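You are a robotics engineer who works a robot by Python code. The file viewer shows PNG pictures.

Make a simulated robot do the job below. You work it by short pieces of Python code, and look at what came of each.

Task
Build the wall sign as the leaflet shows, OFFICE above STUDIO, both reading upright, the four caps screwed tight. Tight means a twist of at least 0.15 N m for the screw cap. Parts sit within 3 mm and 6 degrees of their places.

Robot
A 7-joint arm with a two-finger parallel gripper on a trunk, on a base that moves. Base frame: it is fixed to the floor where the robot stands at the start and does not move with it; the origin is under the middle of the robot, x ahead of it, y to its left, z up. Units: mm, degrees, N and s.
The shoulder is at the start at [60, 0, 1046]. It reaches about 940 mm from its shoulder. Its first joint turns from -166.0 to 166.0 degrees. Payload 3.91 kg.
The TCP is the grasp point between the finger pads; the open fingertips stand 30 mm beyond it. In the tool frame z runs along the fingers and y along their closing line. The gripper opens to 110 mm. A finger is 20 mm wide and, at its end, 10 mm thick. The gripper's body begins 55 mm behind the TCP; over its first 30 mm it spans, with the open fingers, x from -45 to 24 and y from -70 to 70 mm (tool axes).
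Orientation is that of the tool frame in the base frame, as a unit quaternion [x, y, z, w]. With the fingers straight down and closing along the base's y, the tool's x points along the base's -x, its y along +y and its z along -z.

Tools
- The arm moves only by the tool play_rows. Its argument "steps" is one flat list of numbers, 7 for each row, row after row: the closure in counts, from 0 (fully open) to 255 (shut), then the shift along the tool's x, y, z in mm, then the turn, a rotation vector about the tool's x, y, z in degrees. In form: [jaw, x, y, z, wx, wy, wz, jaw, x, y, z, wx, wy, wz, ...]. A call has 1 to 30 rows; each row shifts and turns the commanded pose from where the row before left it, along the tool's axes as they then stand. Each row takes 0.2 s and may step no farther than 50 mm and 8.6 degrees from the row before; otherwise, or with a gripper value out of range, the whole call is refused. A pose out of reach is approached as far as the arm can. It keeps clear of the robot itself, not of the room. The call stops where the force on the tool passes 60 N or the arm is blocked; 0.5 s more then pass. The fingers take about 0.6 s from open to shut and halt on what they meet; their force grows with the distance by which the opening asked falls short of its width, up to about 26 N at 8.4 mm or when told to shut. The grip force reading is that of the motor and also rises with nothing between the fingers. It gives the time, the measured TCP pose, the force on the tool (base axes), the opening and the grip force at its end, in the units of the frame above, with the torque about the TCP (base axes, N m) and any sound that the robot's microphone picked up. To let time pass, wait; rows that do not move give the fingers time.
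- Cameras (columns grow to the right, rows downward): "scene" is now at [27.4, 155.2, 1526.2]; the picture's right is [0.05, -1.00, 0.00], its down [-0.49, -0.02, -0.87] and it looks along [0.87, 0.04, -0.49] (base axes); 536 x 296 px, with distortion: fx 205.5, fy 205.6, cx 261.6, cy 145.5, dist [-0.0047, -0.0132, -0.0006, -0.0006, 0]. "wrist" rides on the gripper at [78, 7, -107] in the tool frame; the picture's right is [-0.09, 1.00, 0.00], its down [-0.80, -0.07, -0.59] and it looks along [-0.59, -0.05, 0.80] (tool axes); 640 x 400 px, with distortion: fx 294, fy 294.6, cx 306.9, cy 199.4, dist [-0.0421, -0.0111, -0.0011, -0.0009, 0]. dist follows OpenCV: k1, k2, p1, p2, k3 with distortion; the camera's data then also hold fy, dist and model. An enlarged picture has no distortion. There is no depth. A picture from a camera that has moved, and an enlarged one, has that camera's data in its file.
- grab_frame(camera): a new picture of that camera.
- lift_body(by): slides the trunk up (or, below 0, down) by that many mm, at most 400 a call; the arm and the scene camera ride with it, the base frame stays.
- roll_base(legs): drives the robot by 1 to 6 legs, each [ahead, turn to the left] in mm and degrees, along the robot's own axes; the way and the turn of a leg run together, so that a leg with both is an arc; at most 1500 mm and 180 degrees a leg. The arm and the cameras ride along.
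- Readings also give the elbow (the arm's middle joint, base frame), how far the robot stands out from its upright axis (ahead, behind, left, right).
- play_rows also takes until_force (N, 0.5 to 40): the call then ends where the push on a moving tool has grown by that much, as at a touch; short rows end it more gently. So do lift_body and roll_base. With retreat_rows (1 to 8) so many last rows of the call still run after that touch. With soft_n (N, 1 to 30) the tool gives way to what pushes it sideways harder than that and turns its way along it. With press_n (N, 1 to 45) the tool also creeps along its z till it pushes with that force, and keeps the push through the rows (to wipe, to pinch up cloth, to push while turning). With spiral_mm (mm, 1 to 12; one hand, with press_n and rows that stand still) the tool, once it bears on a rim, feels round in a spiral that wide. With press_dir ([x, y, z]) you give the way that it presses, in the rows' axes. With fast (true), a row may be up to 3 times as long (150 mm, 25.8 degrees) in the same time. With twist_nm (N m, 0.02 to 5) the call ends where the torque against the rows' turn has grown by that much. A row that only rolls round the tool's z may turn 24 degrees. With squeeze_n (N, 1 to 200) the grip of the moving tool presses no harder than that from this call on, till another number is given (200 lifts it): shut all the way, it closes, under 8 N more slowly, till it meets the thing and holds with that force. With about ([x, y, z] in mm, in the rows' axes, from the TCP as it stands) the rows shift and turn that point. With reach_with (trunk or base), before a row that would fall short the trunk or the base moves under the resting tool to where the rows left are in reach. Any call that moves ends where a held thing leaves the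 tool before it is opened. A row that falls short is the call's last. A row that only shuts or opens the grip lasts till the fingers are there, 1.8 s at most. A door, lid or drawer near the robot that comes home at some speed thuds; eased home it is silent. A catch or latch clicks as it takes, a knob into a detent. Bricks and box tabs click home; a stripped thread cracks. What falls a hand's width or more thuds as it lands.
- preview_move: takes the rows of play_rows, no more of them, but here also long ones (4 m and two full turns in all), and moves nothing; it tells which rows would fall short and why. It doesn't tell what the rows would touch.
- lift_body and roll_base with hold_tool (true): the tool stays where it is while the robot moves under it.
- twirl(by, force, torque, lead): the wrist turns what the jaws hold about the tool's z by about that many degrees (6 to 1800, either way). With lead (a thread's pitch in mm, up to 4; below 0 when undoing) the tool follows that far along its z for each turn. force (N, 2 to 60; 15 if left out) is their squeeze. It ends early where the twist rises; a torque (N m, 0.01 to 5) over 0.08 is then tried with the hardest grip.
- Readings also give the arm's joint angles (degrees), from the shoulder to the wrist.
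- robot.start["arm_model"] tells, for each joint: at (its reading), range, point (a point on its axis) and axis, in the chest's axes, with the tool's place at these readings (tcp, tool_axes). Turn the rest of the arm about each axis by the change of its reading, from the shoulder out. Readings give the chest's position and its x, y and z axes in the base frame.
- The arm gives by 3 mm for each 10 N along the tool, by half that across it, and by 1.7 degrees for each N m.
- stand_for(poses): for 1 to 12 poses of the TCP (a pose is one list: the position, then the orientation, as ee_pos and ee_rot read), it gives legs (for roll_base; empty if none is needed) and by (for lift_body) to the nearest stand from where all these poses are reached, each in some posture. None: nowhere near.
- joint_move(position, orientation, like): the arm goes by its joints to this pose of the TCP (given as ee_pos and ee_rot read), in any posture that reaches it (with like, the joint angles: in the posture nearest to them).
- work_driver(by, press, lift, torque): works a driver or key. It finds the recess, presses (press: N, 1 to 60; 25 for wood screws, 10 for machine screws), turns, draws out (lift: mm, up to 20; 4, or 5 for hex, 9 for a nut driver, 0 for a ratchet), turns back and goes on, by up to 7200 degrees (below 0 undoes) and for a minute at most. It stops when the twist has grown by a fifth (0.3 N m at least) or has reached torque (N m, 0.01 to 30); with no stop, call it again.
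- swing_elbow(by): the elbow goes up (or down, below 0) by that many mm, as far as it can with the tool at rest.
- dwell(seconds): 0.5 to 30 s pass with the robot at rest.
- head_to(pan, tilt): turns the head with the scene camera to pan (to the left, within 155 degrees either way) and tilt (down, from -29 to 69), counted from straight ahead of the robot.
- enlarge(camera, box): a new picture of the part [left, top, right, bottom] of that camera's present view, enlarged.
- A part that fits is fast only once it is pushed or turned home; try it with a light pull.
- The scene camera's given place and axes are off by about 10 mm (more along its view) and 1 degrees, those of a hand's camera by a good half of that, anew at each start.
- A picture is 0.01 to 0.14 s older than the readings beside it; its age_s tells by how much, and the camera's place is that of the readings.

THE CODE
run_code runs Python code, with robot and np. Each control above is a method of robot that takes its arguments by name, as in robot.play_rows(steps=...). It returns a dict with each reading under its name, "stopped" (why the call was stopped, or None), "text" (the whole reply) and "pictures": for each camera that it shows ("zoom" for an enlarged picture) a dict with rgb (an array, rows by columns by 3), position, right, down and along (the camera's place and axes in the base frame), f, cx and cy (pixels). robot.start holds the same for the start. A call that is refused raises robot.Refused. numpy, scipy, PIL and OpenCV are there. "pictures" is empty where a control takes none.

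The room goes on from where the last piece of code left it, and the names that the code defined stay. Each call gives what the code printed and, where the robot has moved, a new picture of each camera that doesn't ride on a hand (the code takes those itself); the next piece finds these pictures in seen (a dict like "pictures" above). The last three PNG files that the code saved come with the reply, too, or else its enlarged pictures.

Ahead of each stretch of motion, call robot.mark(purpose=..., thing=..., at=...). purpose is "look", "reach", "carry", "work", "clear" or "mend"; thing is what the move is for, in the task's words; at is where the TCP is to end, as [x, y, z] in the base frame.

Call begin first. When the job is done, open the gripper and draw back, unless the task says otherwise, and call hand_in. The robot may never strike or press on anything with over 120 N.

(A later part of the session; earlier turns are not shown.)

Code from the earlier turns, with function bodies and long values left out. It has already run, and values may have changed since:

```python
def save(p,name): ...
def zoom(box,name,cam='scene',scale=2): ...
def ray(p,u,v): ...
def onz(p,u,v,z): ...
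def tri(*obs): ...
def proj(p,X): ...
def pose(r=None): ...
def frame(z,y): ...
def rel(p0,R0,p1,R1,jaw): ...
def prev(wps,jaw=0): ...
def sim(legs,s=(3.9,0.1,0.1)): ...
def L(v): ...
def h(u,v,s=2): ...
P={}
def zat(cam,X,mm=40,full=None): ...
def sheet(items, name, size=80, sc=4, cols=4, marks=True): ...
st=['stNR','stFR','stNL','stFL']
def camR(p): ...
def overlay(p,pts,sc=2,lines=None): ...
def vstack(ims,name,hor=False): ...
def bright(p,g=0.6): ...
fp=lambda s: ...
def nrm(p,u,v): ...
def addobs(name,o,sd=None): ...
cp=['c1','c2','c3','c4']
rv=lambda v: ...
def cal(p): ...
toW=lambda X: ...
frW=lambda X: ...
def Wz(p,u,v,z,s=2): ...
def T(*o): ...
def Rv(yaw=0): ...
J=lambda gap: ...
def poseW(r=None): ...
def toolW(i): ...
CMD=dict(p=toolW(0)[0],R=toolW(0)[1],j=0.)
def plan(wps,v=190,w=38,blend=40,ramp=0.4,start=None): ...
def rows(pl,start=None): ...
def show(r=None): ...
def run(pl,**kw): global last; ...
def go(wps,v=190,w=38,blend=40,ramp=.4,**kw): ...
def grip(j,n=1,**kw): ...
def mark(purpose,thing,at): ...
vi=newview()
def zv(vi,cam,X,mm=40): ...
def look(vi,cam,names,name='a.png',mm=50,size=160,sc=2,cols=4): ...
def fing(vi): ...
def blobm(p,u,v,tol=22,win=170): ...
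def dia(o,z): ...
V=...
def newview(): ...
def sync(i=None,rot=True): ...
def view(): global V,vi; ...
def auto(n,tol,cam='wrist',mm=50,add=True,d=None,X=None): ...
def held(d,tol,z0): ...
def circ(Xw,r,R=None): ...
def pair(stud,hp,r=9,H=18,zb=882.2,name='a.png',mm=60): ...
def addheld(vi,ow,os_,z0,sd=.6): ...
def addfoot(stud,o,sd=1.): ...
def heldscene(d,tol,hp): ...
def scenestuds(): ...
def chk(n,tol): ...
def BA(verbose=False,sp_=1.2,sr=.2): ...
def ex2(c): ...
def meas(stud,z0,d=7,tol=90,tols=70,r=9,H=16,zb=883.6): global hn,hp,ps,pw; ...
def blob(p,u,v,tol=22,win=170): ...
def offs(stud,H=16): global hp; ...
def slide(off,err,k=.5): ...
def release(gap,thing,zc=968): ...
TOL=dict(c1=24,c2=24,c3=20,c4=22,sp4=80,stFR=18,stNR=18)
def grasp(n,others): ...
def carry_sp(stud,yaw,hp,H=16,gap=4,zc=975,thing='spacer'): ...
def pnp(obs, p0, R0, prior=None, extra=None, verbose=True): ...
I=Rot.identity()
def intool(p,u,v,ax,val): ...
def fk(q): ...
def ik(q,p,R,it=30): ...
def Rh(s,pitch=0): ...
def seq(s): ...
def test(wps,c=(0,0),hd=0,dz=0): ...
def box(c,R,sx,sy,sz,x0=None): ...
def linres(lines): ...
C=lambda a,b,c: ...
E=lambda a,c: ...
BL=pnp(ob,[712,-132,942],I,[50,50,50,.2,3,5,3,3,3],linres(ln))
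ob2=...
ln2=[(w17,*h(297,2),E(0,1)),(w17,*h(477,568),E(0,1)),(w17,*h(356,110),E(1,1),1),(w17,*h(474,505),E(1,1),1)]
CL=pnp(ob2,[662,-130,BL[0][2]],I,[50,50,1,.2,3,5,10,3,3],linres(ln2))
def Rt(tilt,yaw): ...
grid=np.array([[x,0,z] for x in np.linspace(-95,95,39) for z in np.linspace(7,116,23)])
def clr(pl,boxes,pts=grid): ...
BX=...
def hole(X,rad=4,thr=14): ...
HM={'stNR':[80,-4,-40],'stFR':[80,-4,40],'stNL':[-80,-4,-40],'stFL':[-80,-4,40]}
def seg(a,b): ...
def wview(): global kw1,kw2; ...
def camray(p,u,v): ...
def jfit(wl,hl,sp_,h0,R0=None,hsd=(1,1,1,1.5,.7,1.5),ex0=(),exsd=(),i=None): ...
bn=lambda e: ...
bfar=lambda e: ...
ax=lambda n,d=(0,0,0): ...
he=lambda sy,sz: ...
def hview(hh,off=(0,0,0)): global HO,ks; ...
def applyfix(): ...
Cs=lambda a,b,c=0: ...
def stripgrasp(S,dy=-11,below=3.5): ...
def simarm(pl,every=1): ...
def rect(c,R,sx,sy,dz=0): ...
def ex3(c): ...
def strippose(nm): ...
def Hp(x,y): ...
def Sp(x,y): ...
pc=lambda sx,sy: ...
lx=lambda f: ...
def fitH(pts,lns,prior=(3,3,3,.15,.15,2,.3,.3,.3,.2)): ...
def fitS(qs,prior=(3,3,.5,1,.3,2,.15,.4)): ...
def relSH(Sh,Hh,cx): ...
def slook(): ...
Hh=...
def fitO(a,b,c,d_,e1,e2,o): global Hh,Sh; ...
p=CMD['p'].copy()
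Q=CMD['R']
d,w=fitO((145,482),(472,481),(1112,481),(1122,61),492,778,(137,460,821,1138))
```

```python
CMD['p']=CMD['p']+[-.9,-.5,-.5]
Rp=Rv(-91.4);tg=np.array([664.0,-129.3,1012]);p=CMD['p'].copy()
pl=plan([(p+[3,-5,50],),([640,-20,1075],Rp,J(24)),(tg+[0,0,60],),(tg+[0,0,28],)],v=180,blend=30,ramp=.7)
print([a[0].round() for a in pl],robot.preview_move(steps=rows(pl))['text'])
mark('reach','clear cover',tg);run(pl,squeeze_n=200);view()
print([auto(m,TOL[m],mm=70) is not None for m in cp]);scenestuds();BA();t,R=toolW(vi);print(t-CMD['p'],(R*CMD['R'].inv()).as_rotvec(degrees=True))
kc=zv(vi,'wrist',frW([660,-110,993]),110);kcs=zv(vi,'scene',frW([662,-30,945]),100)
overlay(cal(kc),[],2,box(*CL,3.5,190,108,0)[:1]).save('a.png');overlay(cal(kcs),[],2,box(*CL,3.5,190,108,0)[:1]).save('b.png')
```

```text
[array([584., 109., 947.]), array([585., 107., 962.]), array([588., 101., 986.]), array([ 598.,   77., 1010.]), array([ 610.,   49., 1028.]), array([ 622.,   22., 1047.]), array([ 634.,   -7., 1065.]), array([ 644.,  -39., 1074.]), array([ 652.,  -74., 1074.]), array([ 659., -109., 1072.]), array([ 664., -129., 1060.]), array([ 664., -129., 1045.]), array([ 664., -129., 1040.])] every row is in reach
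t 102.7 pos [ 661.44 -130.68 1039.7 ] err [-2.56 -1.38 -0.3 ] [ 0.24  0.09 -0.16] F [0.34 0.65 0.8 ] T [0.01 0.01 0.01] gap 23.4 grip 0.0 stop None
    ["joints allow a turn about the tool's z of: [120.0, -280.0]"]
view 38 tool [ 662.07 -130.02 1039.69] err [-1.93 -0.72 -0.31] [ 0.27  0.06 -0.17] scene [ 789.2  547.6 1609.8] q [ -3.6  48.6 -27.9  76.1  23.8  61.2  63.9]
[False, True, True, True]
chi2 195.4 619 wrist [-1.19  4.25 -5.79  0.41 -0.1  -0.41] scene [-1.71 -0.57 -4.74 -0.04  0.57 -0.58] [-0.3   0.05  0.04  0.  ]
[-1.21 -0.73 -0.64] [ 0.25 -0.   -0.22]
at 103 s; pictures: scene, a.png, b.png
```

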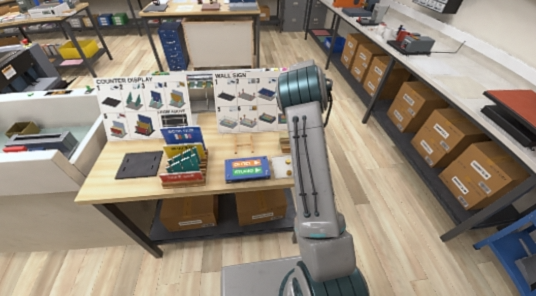

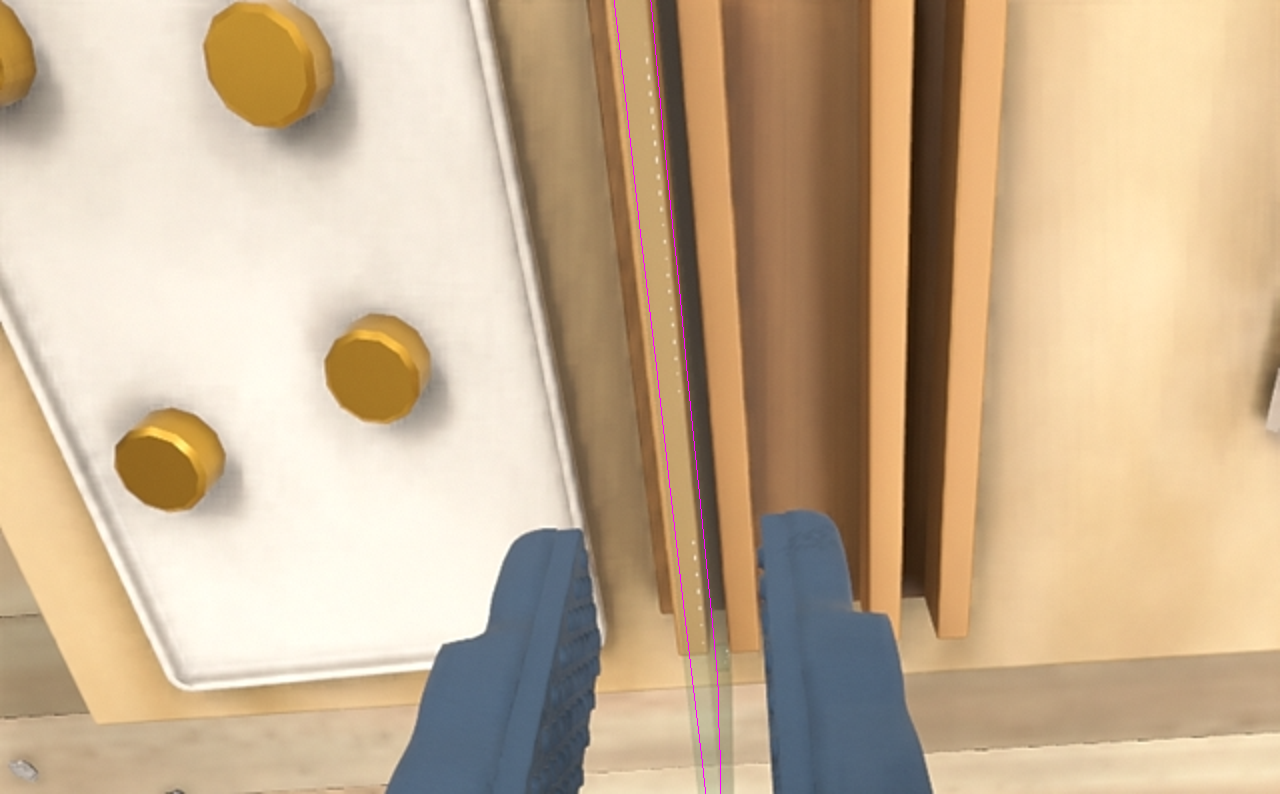

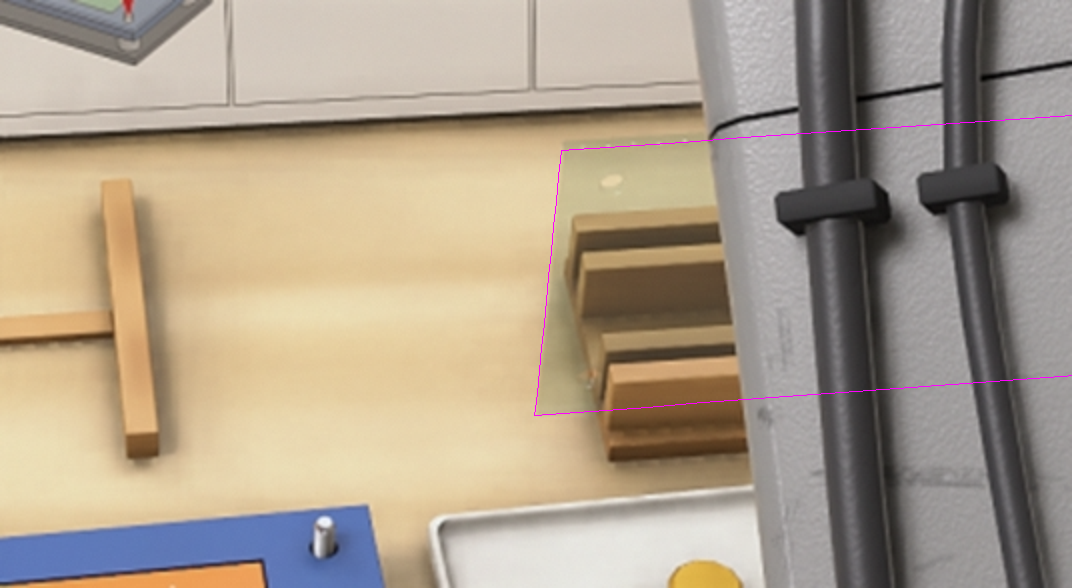

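```python
ln3=ln2+[(kc,*h(697,790),E(0,1)),(kc,*h(682,660),E(0,1)),(kc,*h(649,60),E(1,1),1),(kc,*h(705,643),E(1,1),1)]
ob3=ob2+[(kcs,*h(611,181),lambda e:[(7+e[0])/2,80,40],.7)]
CL=pnp(ob3,[662,-130,BL[0][2]],I,[50,50,1,.2,3,5,10,3,3],linres(ln3));eC=pnp.x[6:];thC=7+eC[0]
cC=CL[0]+CL[1].apply([thC/2,0,0]);top=cC+CL[1].apply([0,0,54.4]);print(top,thC)
CMD['p']=CMD['p']+.7*(t-CMD['p']);CMD['R']=rv([.15,0,-.15])*CMD['R']
yawC=CL[1].as_rotvec(degrees=True)[2]
tg=top+[0,0,15.5];mark('reach','clear cover',tg)
go([(tg,Rv(-90+yawC))],v=50);view()
print([auto(m,TOL[m],mm=70) is not None for m in cp]);BA();t,R=toolW(vi);print(R.inv().apply(top-t))
assert abs(R.inv().apply(top-t)[1])<2
grip(255);view();print([auto(m,TOL[m],mm=70) is not None for m in cp]);BA();t,R=toolW(vi);hC=R.inv().apply(cC-t);print(hC)
overlay(cal(V['wrist']),[],2).save('a.png')
```

```text
pnp [ 661.18 -129.56  942.24] [-0.09  0.21 -1.58 -3.32 -0.25 -0.94] sd [0.49 0.23 0.36 0.11 0.5  0.11 0.21 0.3  0.47] res [ 0.3  1.1  0.5  0.9  0.3  0.6 -0.5 -0.1 -0.2  0.6 -0.  -0.5  0.3  0.7 -0.3 -1.2 -0.   0.   0.3 -0.4  0.1 -0.3 -0.3 -0.1 -0.3  0.3 -2.7  0.3  0.1  1.   1.4
 -0.5 -0.1]
[ 663.22 -129.53  996.64] 3.6771383834394284
t 104.0 pos [ 664.08 -129.28 1011.4 ] err [ 0.86  0.25 -0.74] [0.24 0.09 0.02] F [0.26 0.76 0.7 ] T [0.02 0.03 0.04] gap 23.4 grip 0.1 stop None
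    ["joints allow a turn about the tool's z of: [130.0, -280.0]"]
view 39 tool [ 663.66 -129.59 1011.97] err [ 0.45 -0.06 -0.17] [0.24 0.1  0.02] scene [ 789.2  547.4 1609.8] q [ -3.2  50.8 -27.   76.7  24.6  58.4  63.5]
[False, True, True, True]
chi2 198.8 631 wrist [-1.15  4.27 -5.82  0.41 -0.11 -0.41] scene [-1.72 -0.48 -4.74 -0.03  0.57 -0.57] [-0.29  0.06  0.06  0.  ]
[-0.31 -1.11 15.63]
t 104.6 pos [ 665.52 -127.74 1012.3 ] err [2.3  1.79 0.16] [-0.2   0.25  0.13] F [ 0.14  0.18 -0.3 ] T [-0.03 -0.01  0.  ] gap 3.5 grip 26.0 stop None
    ['mean force: [-0.23, 0.16, 0.46]', "joints allow a turn about the tool's z of: [130.0, -280.0]"]
view 40 tool [ 664.84 -128.31 1012.17] err [1.62 1.21 0.03] [-0.2   0.22  0.05] scene [ 789.1  547.6 1609.8] q [ -3.5  51.  -27.2  76.5  24.4  58.5  63.9]
[False, True, True, True]
chi2 201.3 643 wrist [-1.13  4.26 -5.84  0.41 -0.1  -0.41] scene [-1.7  -0.46 -4.77 -0.03  0.56 -0.57] [-0.29  0.06  0.07  0.01]
[-1.05 -1.82 70.03]
at 105 s; pictures: scene, a.png
```

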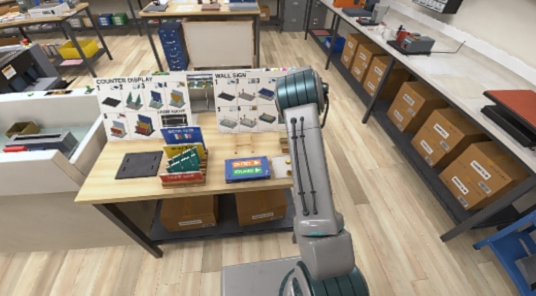

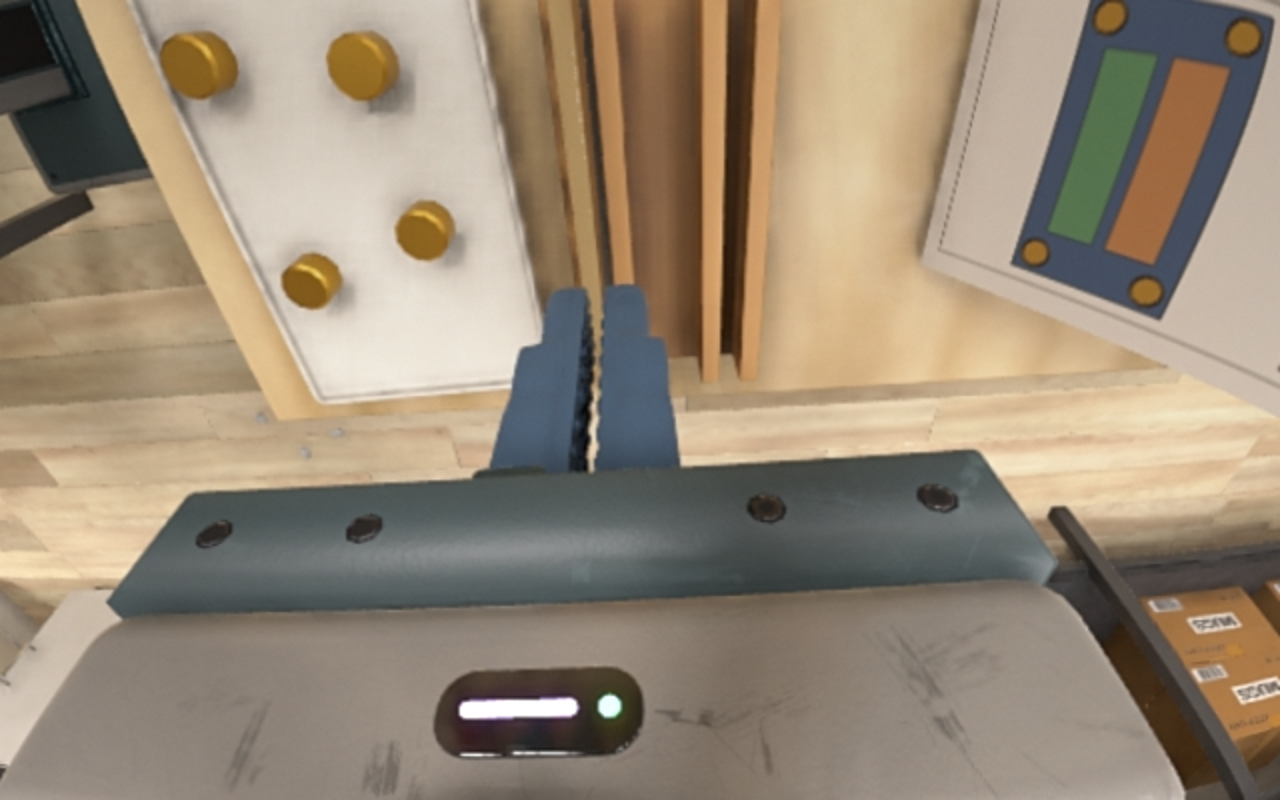

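```python
hC=np.array([-1.0,0,70.0]);SW={n:toW(P[n]) for n in st};SF=(SW['stFL']+SW['stFR'])/2;SC=np.mean(list(SW.values()),0)
Rf=Rt(81,90);tf=SF+[0,0,9]-Rf.apply(hC+[0,2,40]);print(tf);p=CMD['p'].copy()
wps=[(p+[0,0,55],),(p+[0,10,95],Rt(0,-74)),([640,0,1115],Rt(25,5)),([570,105,1035],Rt(62,72)),(tf+[0,0,25],Rf),(tf,)]
pl=plan(wps,v=160,w=41,blend=30,ramp=.6)
grid2=grid+[0,0,9];print(len(pl),clr(pl[3:],[([645,-210,880],[730,-50,916])]+BX[1:],grid2),robot.preview_move(steps=rows(pl[-30:]))['text']);simarm(pl,3)
```

```text
[494.14 118.84 946.98]
31 [40.   76.16 22.5   9.43] every row is in reach
[ 663. -130. 1017.] tip [ 663. -130.  987.] cam [ 676.  -35. 1127.] [ -4.  50. -27.  77.  24.  59.  64.] 0.0 [ 376.    5. 1376.] [ 663. -129. 1222.]
[ 663. -126. 1081.] tip [ 663. -126. 1051.] cam [ 666.  -30. 1191.] [ -4.  46. -28.  74.  21.  65.  60.] 0.0 [ 357.    5. 1401.] [ 663. -126. 1286.]
[ 659. -101. 1108.] tip [ 661. -102. 1078.] cam [ 618.   -8. 1212.] [ -6.  40. -24.  79.  16.  61.  42.] 0.0 [ 332.   14. 1428.] [ 647.  -92. 1312.]
[ 653.  -67. 1111.] tip [ 659.  -69. 1081.] cam [ 567.    9. 1200.] [ -8.  34. -20.  89.  11.  48.  26.] 0.0 [ 302.   24. 1455.] [ 614.  -51. 1311.]
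[ 646.  -32. 1113.] tip [ 656.  -34. 1085.] cam [ 528.   10. 1187.] [ -8.  28. -14.  97.   7.  36.   8.] 0.0 [ 275.   24. 1475.] [ 581.  -20. 1307.]
[ 637.    1. 1110.] tip [ 650.    0. 1083.] cam [ 503.    1. 1167.] [ -5.  25.  -6. 105.   5.  25. -11.] 0.0 [ 254.   15. 1488.] [ 548.    2. 1294.]
[ 616.   35. 1088.] tip [ 634.   33. 1064.] cam [ 477.   10. 1124.] [-25.  24. -22. 118. -12.   4.  -7.] 0.0 [ 237.   69. 1492.] [ 493.   53. 1251.]
[ 594.   69. 1063.] tip [ 617.   66. 1043.] cam [ 461.   13. 1085.] [-53.  34. -49. 128. -12. -20. -12.] 0.0 [ 223.  172. 1460.] [ 439.   87. 1195.]
[ 571.   99. 1037.] tip [ 597.   98. 1022.] cam [ 453.   14. 1054.] [-65.  48. -57. 136.  -6. -43. -24.] 0.0 [ 215.  259. 1397.] [ 391.  101. 1137.]
[509. 116. 984.] tip [538. 116. 977.] cam [397.  23. 992.] [-78.  74. -52. 143.  26. -64. -30.] 0.0 [ 167.  361. 1240.] [ 308.  118. 1028.]
[494. 119. 947.] tip [524. 119. 942.] cam [384.  24. 954.] [-80.  83. -46. 141.  36. -67. -31.] 0.0 [ 154.  373. 1181.] [292. 119. 979.]
at 105 s; pictures: scene
```

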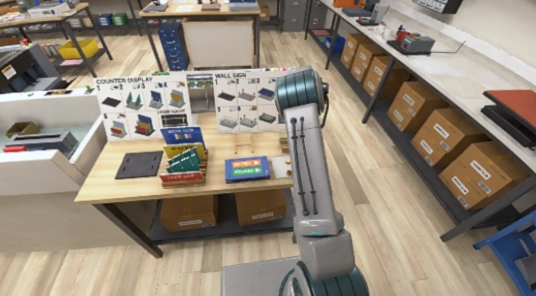

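```python
pl=plan(wps,v=165,w=42.5,blend=30,ramp=.6);print(len(pl))
if len(pl)>30:pl=plan(wps,v=180,w=42.8,blend=30,ramp=.55)
mark('carry','clear cover',tf-[0,0,15]);run(pl);view();t,R=toolW(vi)
PL=(t+R.apply(hC),R*Rv(-90).inv())
ks=zv(vi,'scene',frW([562,120,925]),30);overlay(cal(ks),[P[n] for n in st],2).save('c.png')
def wview2():
    global kw1,kw2
    t,R=toolW(vi);PL=(t+R.apply(hC),R*Rv(-90).inv())
    L_=[seg([x,25,908.3],[x,215,908.3]) for x in(507.7,617.1)]+[circ([SW[n][0],SW[n][1],z],r) for n in st for z,r in((908.3,3),(SW[n][2],2))]
    kw1=zv(vi,'wrist',frW([602,190,912]),90);kw2=zv(vi,'wrist',frW([530,52,925]),60)
    overlay(bright(cal(kw1),.7),[],2,L_).save('a.png');overlay(bright(cal(kw2),.9),[],2,L_).save('b.png')
wview2()
```

```text
30
t 110.9 pos [494.27 119.57 946.8 ] err [ 0.12  0.73 -0.18] [0.24 0.27 0.29] F [-0.51  0.51 -1.1 ] T [0.01 0.08 0.01] gap 3.5 grip 25.8 stop None
    ["joints allow a turn about the tool's z of: [350.0, -60.0]"]
view 41 tool [494.52 119.9  947.06] err [0.37 1.05 0.08] [0.25 0.19 0.22] scene [ 789.5  547.7 1608.8] q [-76.3  78.9 -43.7 141.6  36.2 -69.8 -35.1]
at 111 s; pictures: scene, c.png, a.png, b.png
```

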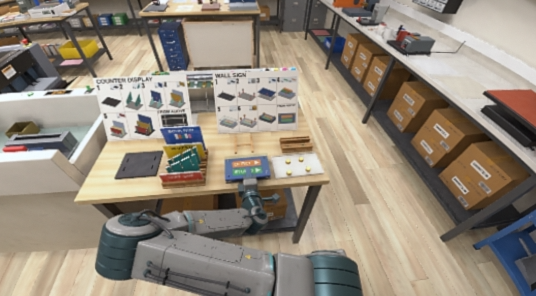

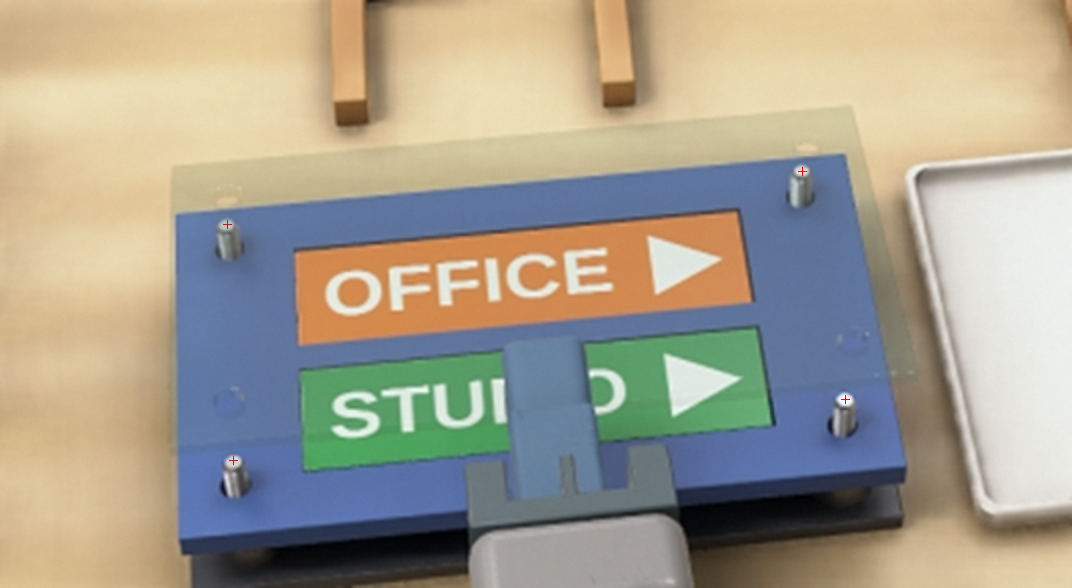

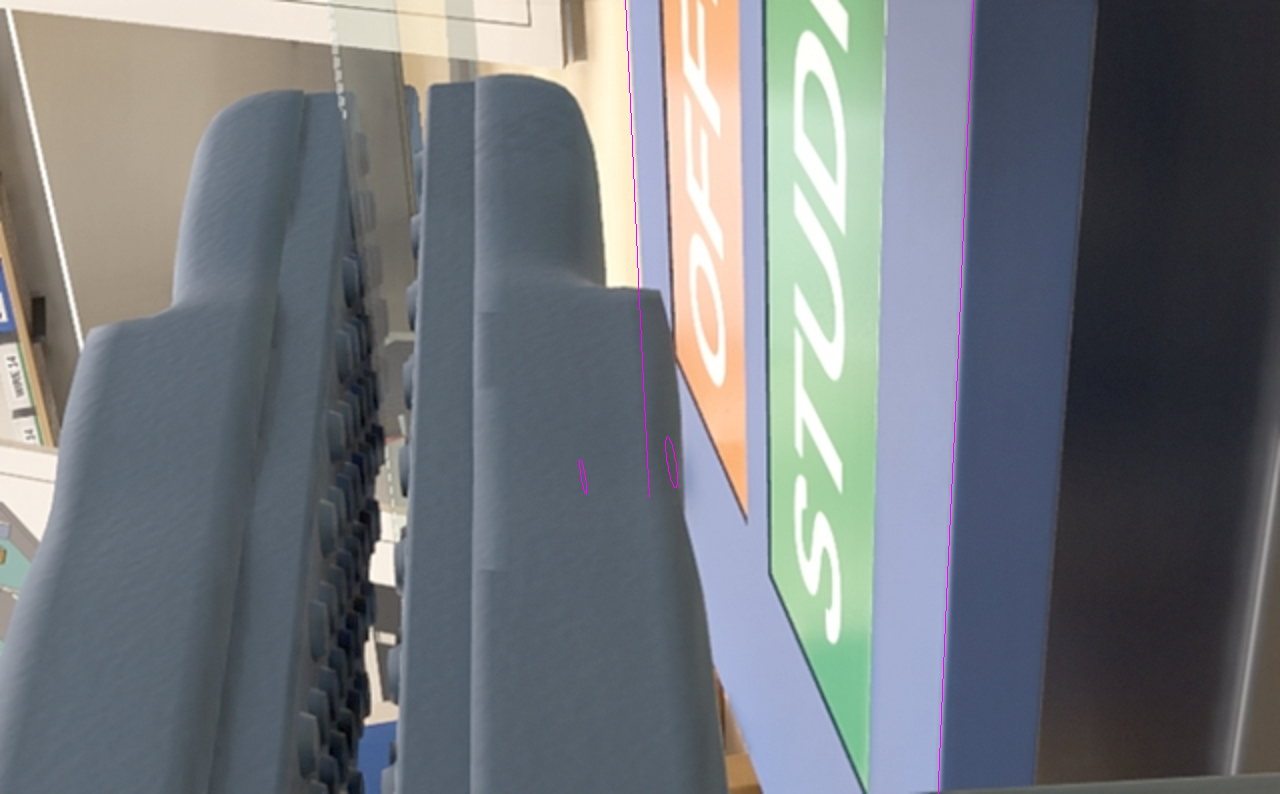

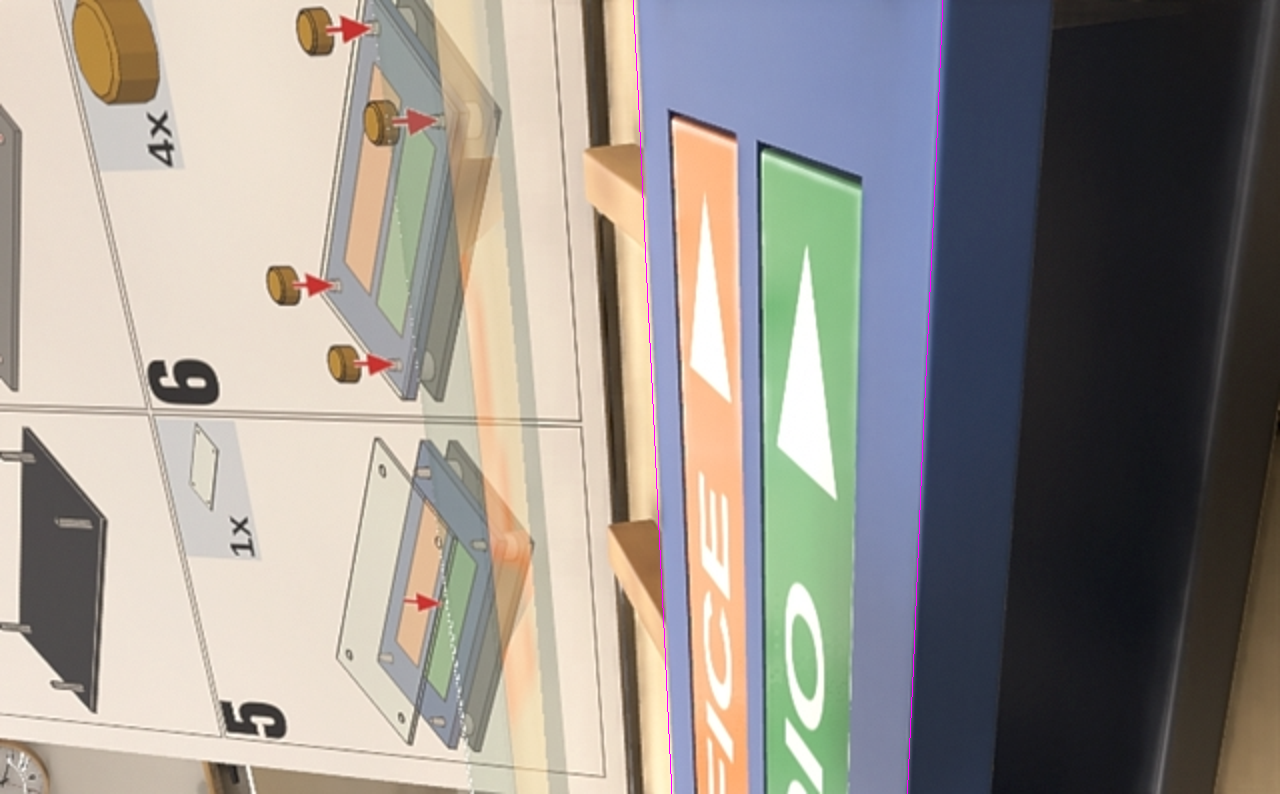

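```python
CM=[('hFL',[-80,0,40]),('hFR',[80,0,40]),('hNL',[-80,0,-40]),('hNR',[80,0,-40]),('cFL',[-95,-2,55]),('cFR',[95,-2,55]),('cNL',[-95,2,-55]),('cNR',[95,2,-55])]
def clook(hh,off=(0,0,0),name='c.png'):
    t,R=toolW(vi);its=[]
    for n,m in CM:
        X=frW(t+off+R.apply(hh+m));acc=[zv(vi,'scene',X,30) for _ in range(1)];p=acc[0];u,v=proj(cal(p),X)[0]
        im=p['rgb'].astype(float);c=im[int(v)-12:int(v)+12,int(u)-12:int(u)+12].reshape(-1,3);q=dict(p)
        q['rgb']=np.clip(128+(im-np.median(c,0))*3,0,255).astype(np.uint8);its.append((n,q,(u,v)))
    return sheet(its,name,53,6)
scenestuds();print([auto(m,22,'scene') is not None for m in cp]);BA()
bs=clook(hC)
pk=np.array([Wz(ks,*q,908.3) for q in [(294,249),(739,209),(754,301),(298,346),(300,370),(759,326),(775,425),(303,471)]]);print(pk,pk.mean(0))
```

```text
[True, True, True, True]
chi2 204.7 663 wrist [-1.12  4.27 -5.85  0.4  -0.11 -0.41] scene [-1.69 -0.34 -4.84 -0.02  0.56 -0.57] [-0.29  0.06  0.07  0.02]
[[600.26 182.53 908.3 ]
 [599.47  58.05 908.3 ]
 [566.31  58.25 908.3 ]
 [566.18 182.7  908.3 ]
 [557.98 182.47 908.3 ]
 [557.55  58.06 908.3 ]
 [524.11  58.3  908.3 ]
 [524.77 182.94 908.3 ]] [562.08 120.41 908.3 ]
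at 111 s; pictures: c.png
```

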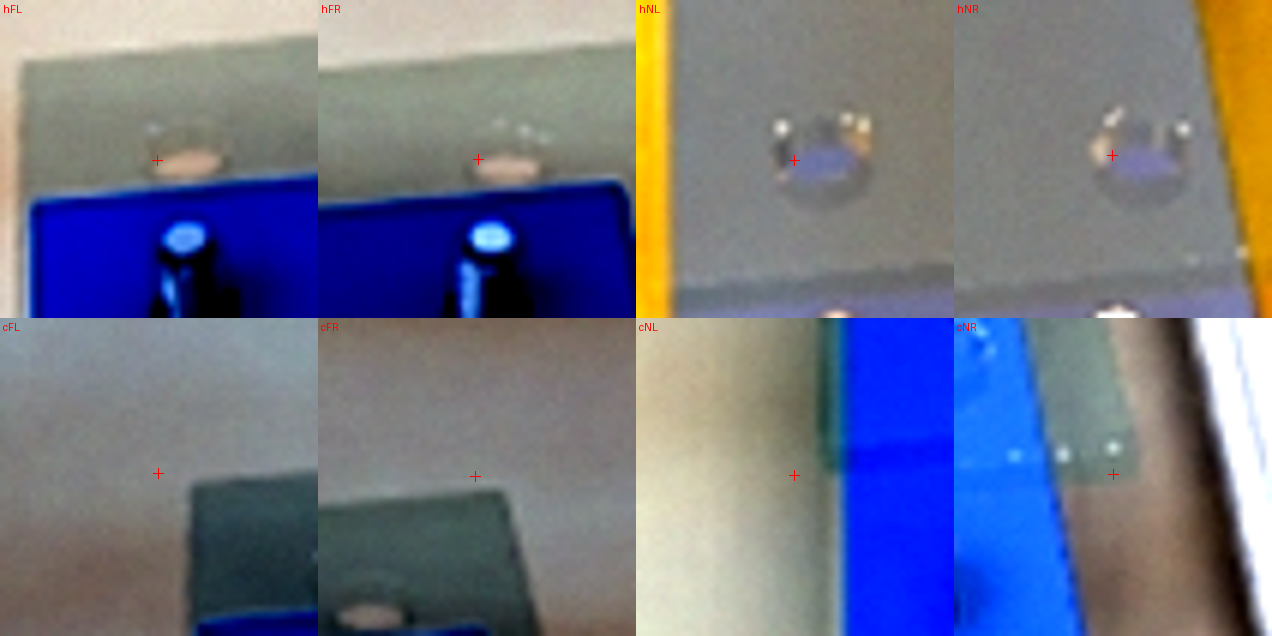

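```python
HC=np.array([562.15,120.4,908.3]);RH=rv([0,0,-.2]);Hw=lambda x,y,z=0:HC+RH.apply([x,y,z])
def wpt(p,q,x,y,sd=1.):return [(p,*h(*q),(Hw(x,y),Hw(x,y,10)),sd),(p,*h(*q),(Hw(x,y),Hw(x,y+10)),sd)]
wl=wpt(kw2,(667,109),38,-62.4)+wpt(kw2,(737,134),4,-62.4)+wpt(kw2,(756,141),-4,-62.4)+wpt(kw2,(862,177),-38,-62.4)+wpt(kw1,(747,522),4,62.4)+wpt(kw1,(768,573),-4,62.4)
hl=[(kw2,*h(487,2),he(1,1),1),(kw2,*h(549,790),he(1,1),1),(kw2,*h(399,215),he(-1,-1),1.5),(kw2,*h(467,790),he(-1,-1),1.5),(kw2,*h(432,2),he(1,-1),1.5),(kw1,*h(330,2),he(-1,-1),1.5),(kw1,*h(398,2),he(1,-1),1.5),(kw1,*h(476,2),he(1,1),1)]
def cpts(bs,qs):
    out=[]
    for (n,m),q in zip(CM,qs):
        if q:out.append((*bs(*q),m if n[0]=='h' else (lambda e,m=m:[np.sign(m[0])*(e[0]+40),np.sign(m[1])*e[2]/2,np.sign(m[2])*e[0]]),.5))
    return out
def cfit(wl,qs):
    global hC2,RC2,TC
    t,R,hC2,RC2=jfit(wl,hl,cpts(bs,qs),hC,ex0=(54.7,884.2,4),exsd=(.3,.3,.2));TC=(t,R)
    o=np.array([t+R.apply(hC2+RC2.apply([HM[n][0],2,HM[n][2]]))-toW(P[n]) for n in st]);print(o)
    print('far edge above holder',[round((t+R.apply(hC2+RC2.apply([x,2,55])))[2]-908.3,1) for x in(95,-95)],'finger tip above holder',(t+R.apply([0,12.3,31.6]))[2]-908.3)
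    return o
o=cfit(wl,[(188,164),(508,168),(823,164),(1143,163),(192,484),(505,489),(821,477),(1140,480)])
```

```text
x [-1.93 -1.98  1.    0.04  0.32 -0.02  0.46 -0.18  0.3   0.3   0.28 -0.17 -0.04  0.   -0.12] 
sd [0.37 0.21 0.22 0.08 0.14 0.15 0.17 0.1  0.35 0.1  0.18 0.11 0.11 0.3  0.13] 
res [ 0.2 -0.9 -0.2 -0.5 -0.2 -0.   0.   0.9  1.2  0.  -1.  -0.   2.   7.2 -0.4  1.3 -0.5 -0.4 -0.7 -5.1 -0.5  0.4  0.6 -0.6 -0.6  0.8 -0.2  0.6 -0.2 -1.1  0.1
 -0.9  1.1  0.1 -0.5  0.4]
tool [492.53 117.98 947.97] err [-1.61 -0.87  0.99] [0.29 0.52 0.19]
[[-0.47 -1.17 22.05]
 [-1.38 -1.12  9.24]
 [-0.55 -1.11 22.24]
 [-1.47 -1.06  9.44]]
far edge above holder [np.float64(17.3), np.float64(17.6)] finger tip above holder 22.31478233840369
at 111 s; pictures: none, as the robot has not moved
```

```python
hl=[l for i,l in enumerate(hl) if i not in(2,3)]
m=o[[1,3]].mean(0);tg=CMD['p']-m*[.9,.9,1]+[0,0,2]
mark('carry','clear cover',tg-[0,0,9])
go([(tg,)],v=20);view();scenestuds();print([auto(m,22,'scene') is not None for m in cp]);BA();wview2();bs=clook(hC2,[-1.9,-2,1])
```

```text
t 112.0 pos [497.3  118.44 938.9 ] err [ 1.87 -1.38 -0.74] [0.21 0.11 0.13] F [-0.51  0.51 -0.1 ] T [-0.05  0.02  0.01] gap 3.5 grip 25.8 stop None
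    ["joints allow a turn about the tool's z of: [350.0, -60.0]"]
view 42 tool [496.68 119.24 938.89] err [ 1.26 -0.59 -0.75] [0.25 0.13 0.1 ] scene [ 789.5  547.7 1608.8] q [-75.9  80.1 -42.9 140.5  37.2 -69.8 -35.2]
[True, True, True, True]
chi2 209.5 685 wrist [-1.11  4.27 -5.86  0.4  -0.1  -0.41] scene [-1.72 -0.19 -4.98 -0.01  0.56 -0.57] [-0.29  0.05  0.07  0.04]
at 112 s; pictures: scene, a.png, b.png, c.png
```

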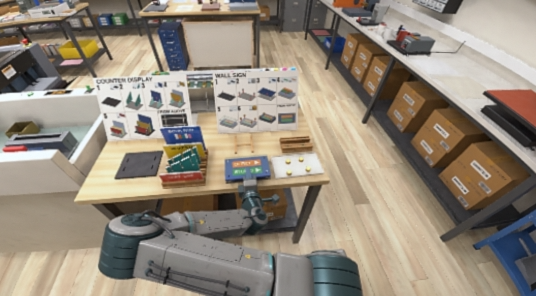

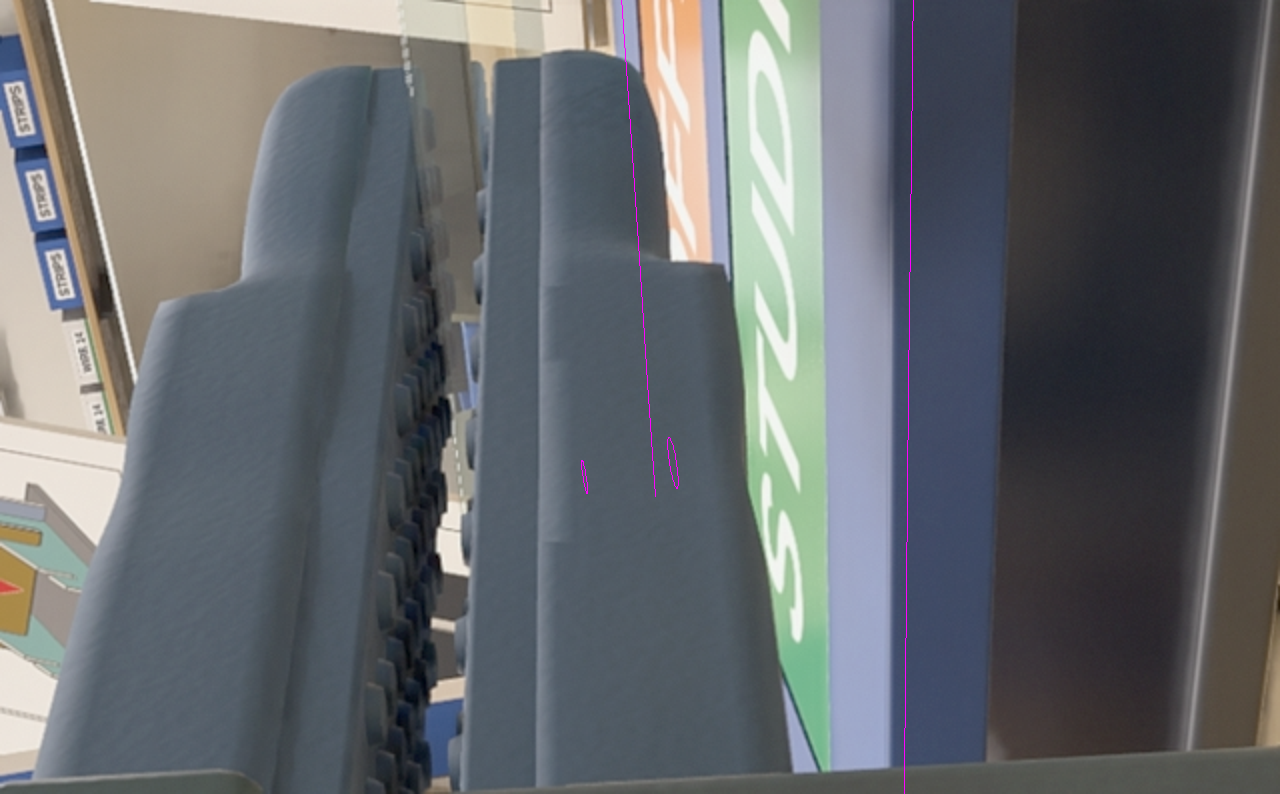

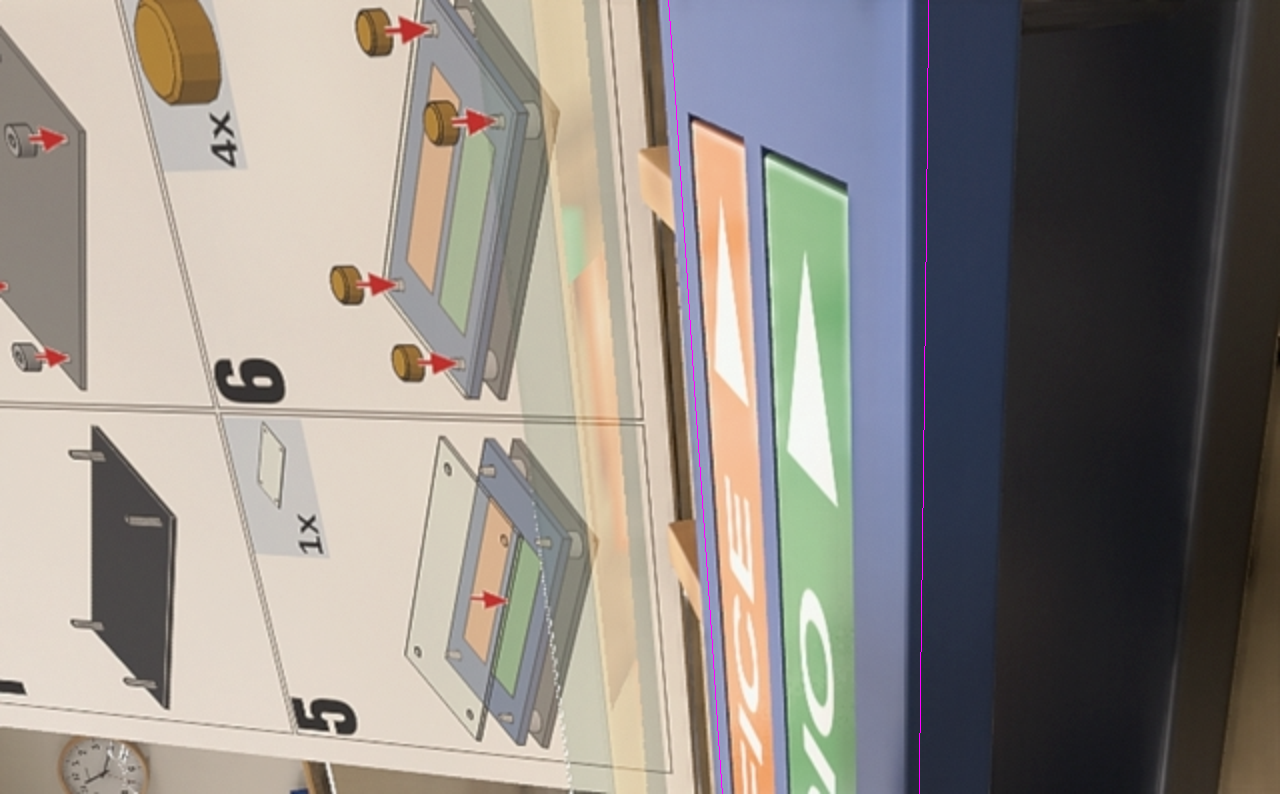

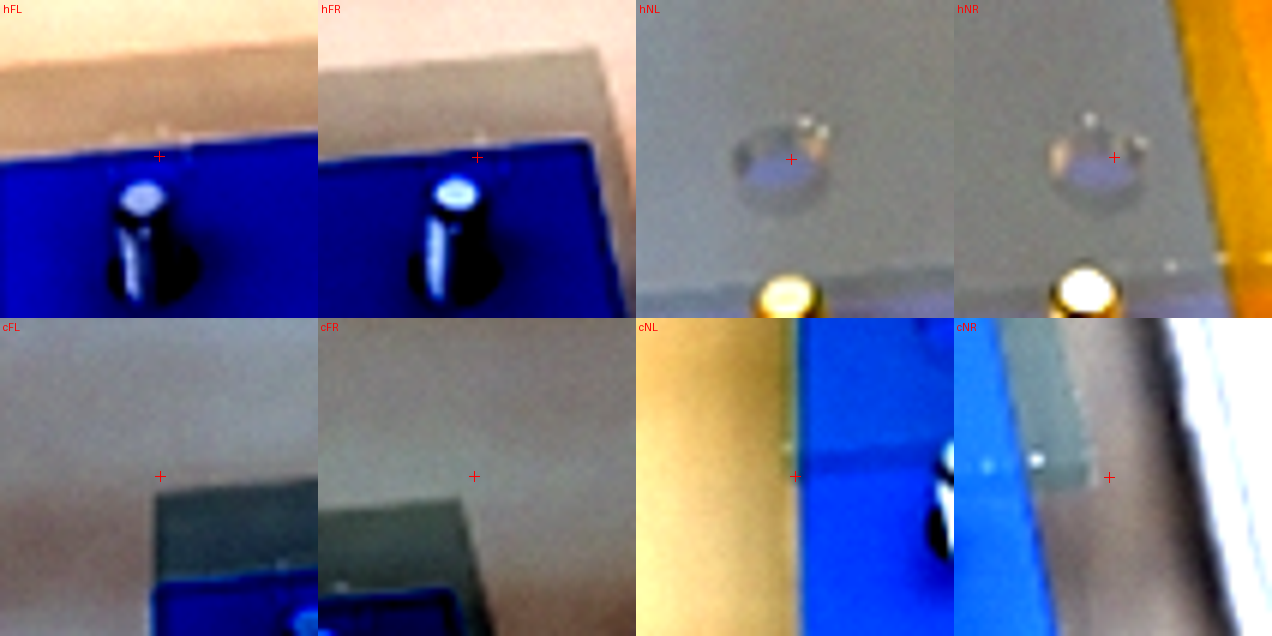

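```python
wl=wpt(kw2,(688,114),38,-62.4)+wpt(kw2,(744,139),4,-62.4)+wpt(kw2,(761,146),-4,-62.4)+wpt(kw2,(848,184),-38,-62.4)+[(kw1,*h(800,727),(Hw(-4,62.4),Hw(-38,62.4)),1),(kw1,*h(829,700),(Hw(-38,0),Hw(-38,62.4)),1)]
o=cfit(wl,[None,None,(781,170),(1097,171),(155,494),(461,498),(782,478),(1095,486)])
```

```text
x [-1.54 -0.74 -0.77 -0.03  0.35 -0.03  0.55 -0.16  0.52  0.24  0.19 -0.08  0.06  0.   -0.26] 
sd [0.71 0.21 0.21 0.09 0.14 0.16 0.18 0.12 0.66 0.1  0.19 0.12 0.11 0.3  0.14] 
res [ 0.1 -1.2 -0.  -0.3 -0.  -0.4  0.1  0.8  0.   0.6  2.5  7.1 -0.4  0.1 -1.1 -5.2 -0.6  0.1  0.5 -0.1  0.4 -1.1  0.1 -1.4  1.2  1.6 -1.8  0.9]
tool [495.16 118.48 938.11] err [-0.27 -1.35 -1.53] [0.22 0.48 0.04]
[[ 2.28 -0.92 12.15]
 [ 1.35 -0.98 -0.68]
 [ 2.44 -0.86 12.45]
 [ 1.51 -0.92 -0.38]]
far edge above holder [np.float64(7.4), np.float64(7.7)] finger tip above holder 12.480136638088538
at 112 s; pictures: none, as the robot has not moved
```

```python
def prof(p,y,x0,x1):
    a=p['rgb'][int(y/2)-1:int(y/2)+2,int(x0/2):int(x1/2)].astype(float).mean(0);g=np.linalg.norm(np.diff(a,axis=0),axis=1)
    return [(int((int(x0/2)+i+1)*2),int(g[i])) for i in range(1,len(g)-1) if g[i]>7 and g[i]>=g[i-1] and g[i]>=g[i+1]]
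print(prof(kw2,200,480,630),prof(kw2,786,540,700),prof(kw1,24,380,570))
```

```text
[(488, 46), (496, 42), (502, 56), (514, 28), (534, 29), (544, 122), (552, 26), (560, 38), (600, 18), (616, 49), (626, 128)] [(548, 24), (556, 7), (562, 22), (570, 18), (574, 9), (608, 8), (616, 26), (646, 28), (666, 41), (694, 169)] [(400, 9), (406, 21), (464, 21), (468, 35), (514, 32), (542, 34)]
at 112 s; pictures: none, as the robot has not moved
```

```python
hl=[(kw2,*h(599.5,200),he(1,1),1),(kw2,*h(665.5,786),he(1,1),1),(kw1,*h(541.5,24),he(1,1),1),(kw2,*h(615.5,786),he(1,-1),1.5),(kw1,*h(467,24),he(1,-1),1.5),(kw2,*h(561.5,786),he(-1,-1),1.5),(kw1,*h(399.5,24),he(-1,-1),1.5)]
o=cfit(wl,[None,None,(781,170),(1097,171),(155,494),(461,498),(782,478),(1095,486)])
```

```text
x [-1.32 -0.76 -0.88  0.05  0.26 -0.03  0.55 -0.14  0.27  0.07  0.35 -0.35  0.06  0.   -0.12] 
sd [0.71 0.21 0.21 0.09 0.14 0.16 0.18 0.11 0.66 0.1  0.2  0.14 0.11 0.3  0.14] 
res [ 0.  -1.2 -0.  -0.4 -0.  -0.6  0.1  0.4  0.2  1.   4.1 -0.8 -1.2 -1.1 -1.2  1.9 -0.6 -0.9  0.2  0.2 -0.5  1.1 -0.7  0.7 -1.7  0.9  1.9 -2.1  0.6]
tool [495.38 118.46 938.  ] err [-0.05 -1.37 -1.64] [0.29 0.39 0.04]
[[ 2.12 -0.83 12.53]
 [ 1.16 -1.09 -0.42]
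 [ 2.57 -0.77 12.21]
 [ 1.62 -1.02 -0.73]]
far edge above holder [np.float64(7.7), np.float64(7.3)] finger tip above holder 12.41271892043244
at 112 s; pictures: none, as the robot has not moved
```

```python
p=CMD['p'].copy();Q=CMD['R']
run([(p+[-1.35*k,.9*k,-d],Q,255) for k,d in((.6,.1),(1,.7),(1,1.8),(1,3.4),(1,5),(1,6.2),(1,6.8))],until_force=4)
view();scenestuds();print([auto(m,22,'scene') is not None for m in cp]);BA();wview2();bs=clook(hC2,[-1.5,-1,-.5])
```

```text
t 113.6 pos [493.11 120.42 933.1 ] err [-0.96 -0.3   0.26] [0.37 0.1  0.12] F [ 0.05 -0.73 -1.3 ] T [0.   0.06 0.01] gap 3.5 grip 25.9 stop None
    ["joints allow a turn about the tool's z of: [350.0, -60.0]"]
view 43 tool [493.58 120.33 933.54] err [-0.5  -0.39  0.69] [0.31 0.14 0.14] scene [ 789.6  547.6 1608.8] q [-76.   80.8 -42.1 140.   38.  -69.9 -35.2]
[True, True, True, True]
chi2 212.3 707 wrist [-1.1   4.27 -5.86  0.4  -0.1  -0.41] scene [-1.75 -0.12 -5.07 -0.01  0.57 -0.57] [-0.29  0.05  0.06  0.05]
at 114 s; pictures: scene, a.png, b.png, c.png
```

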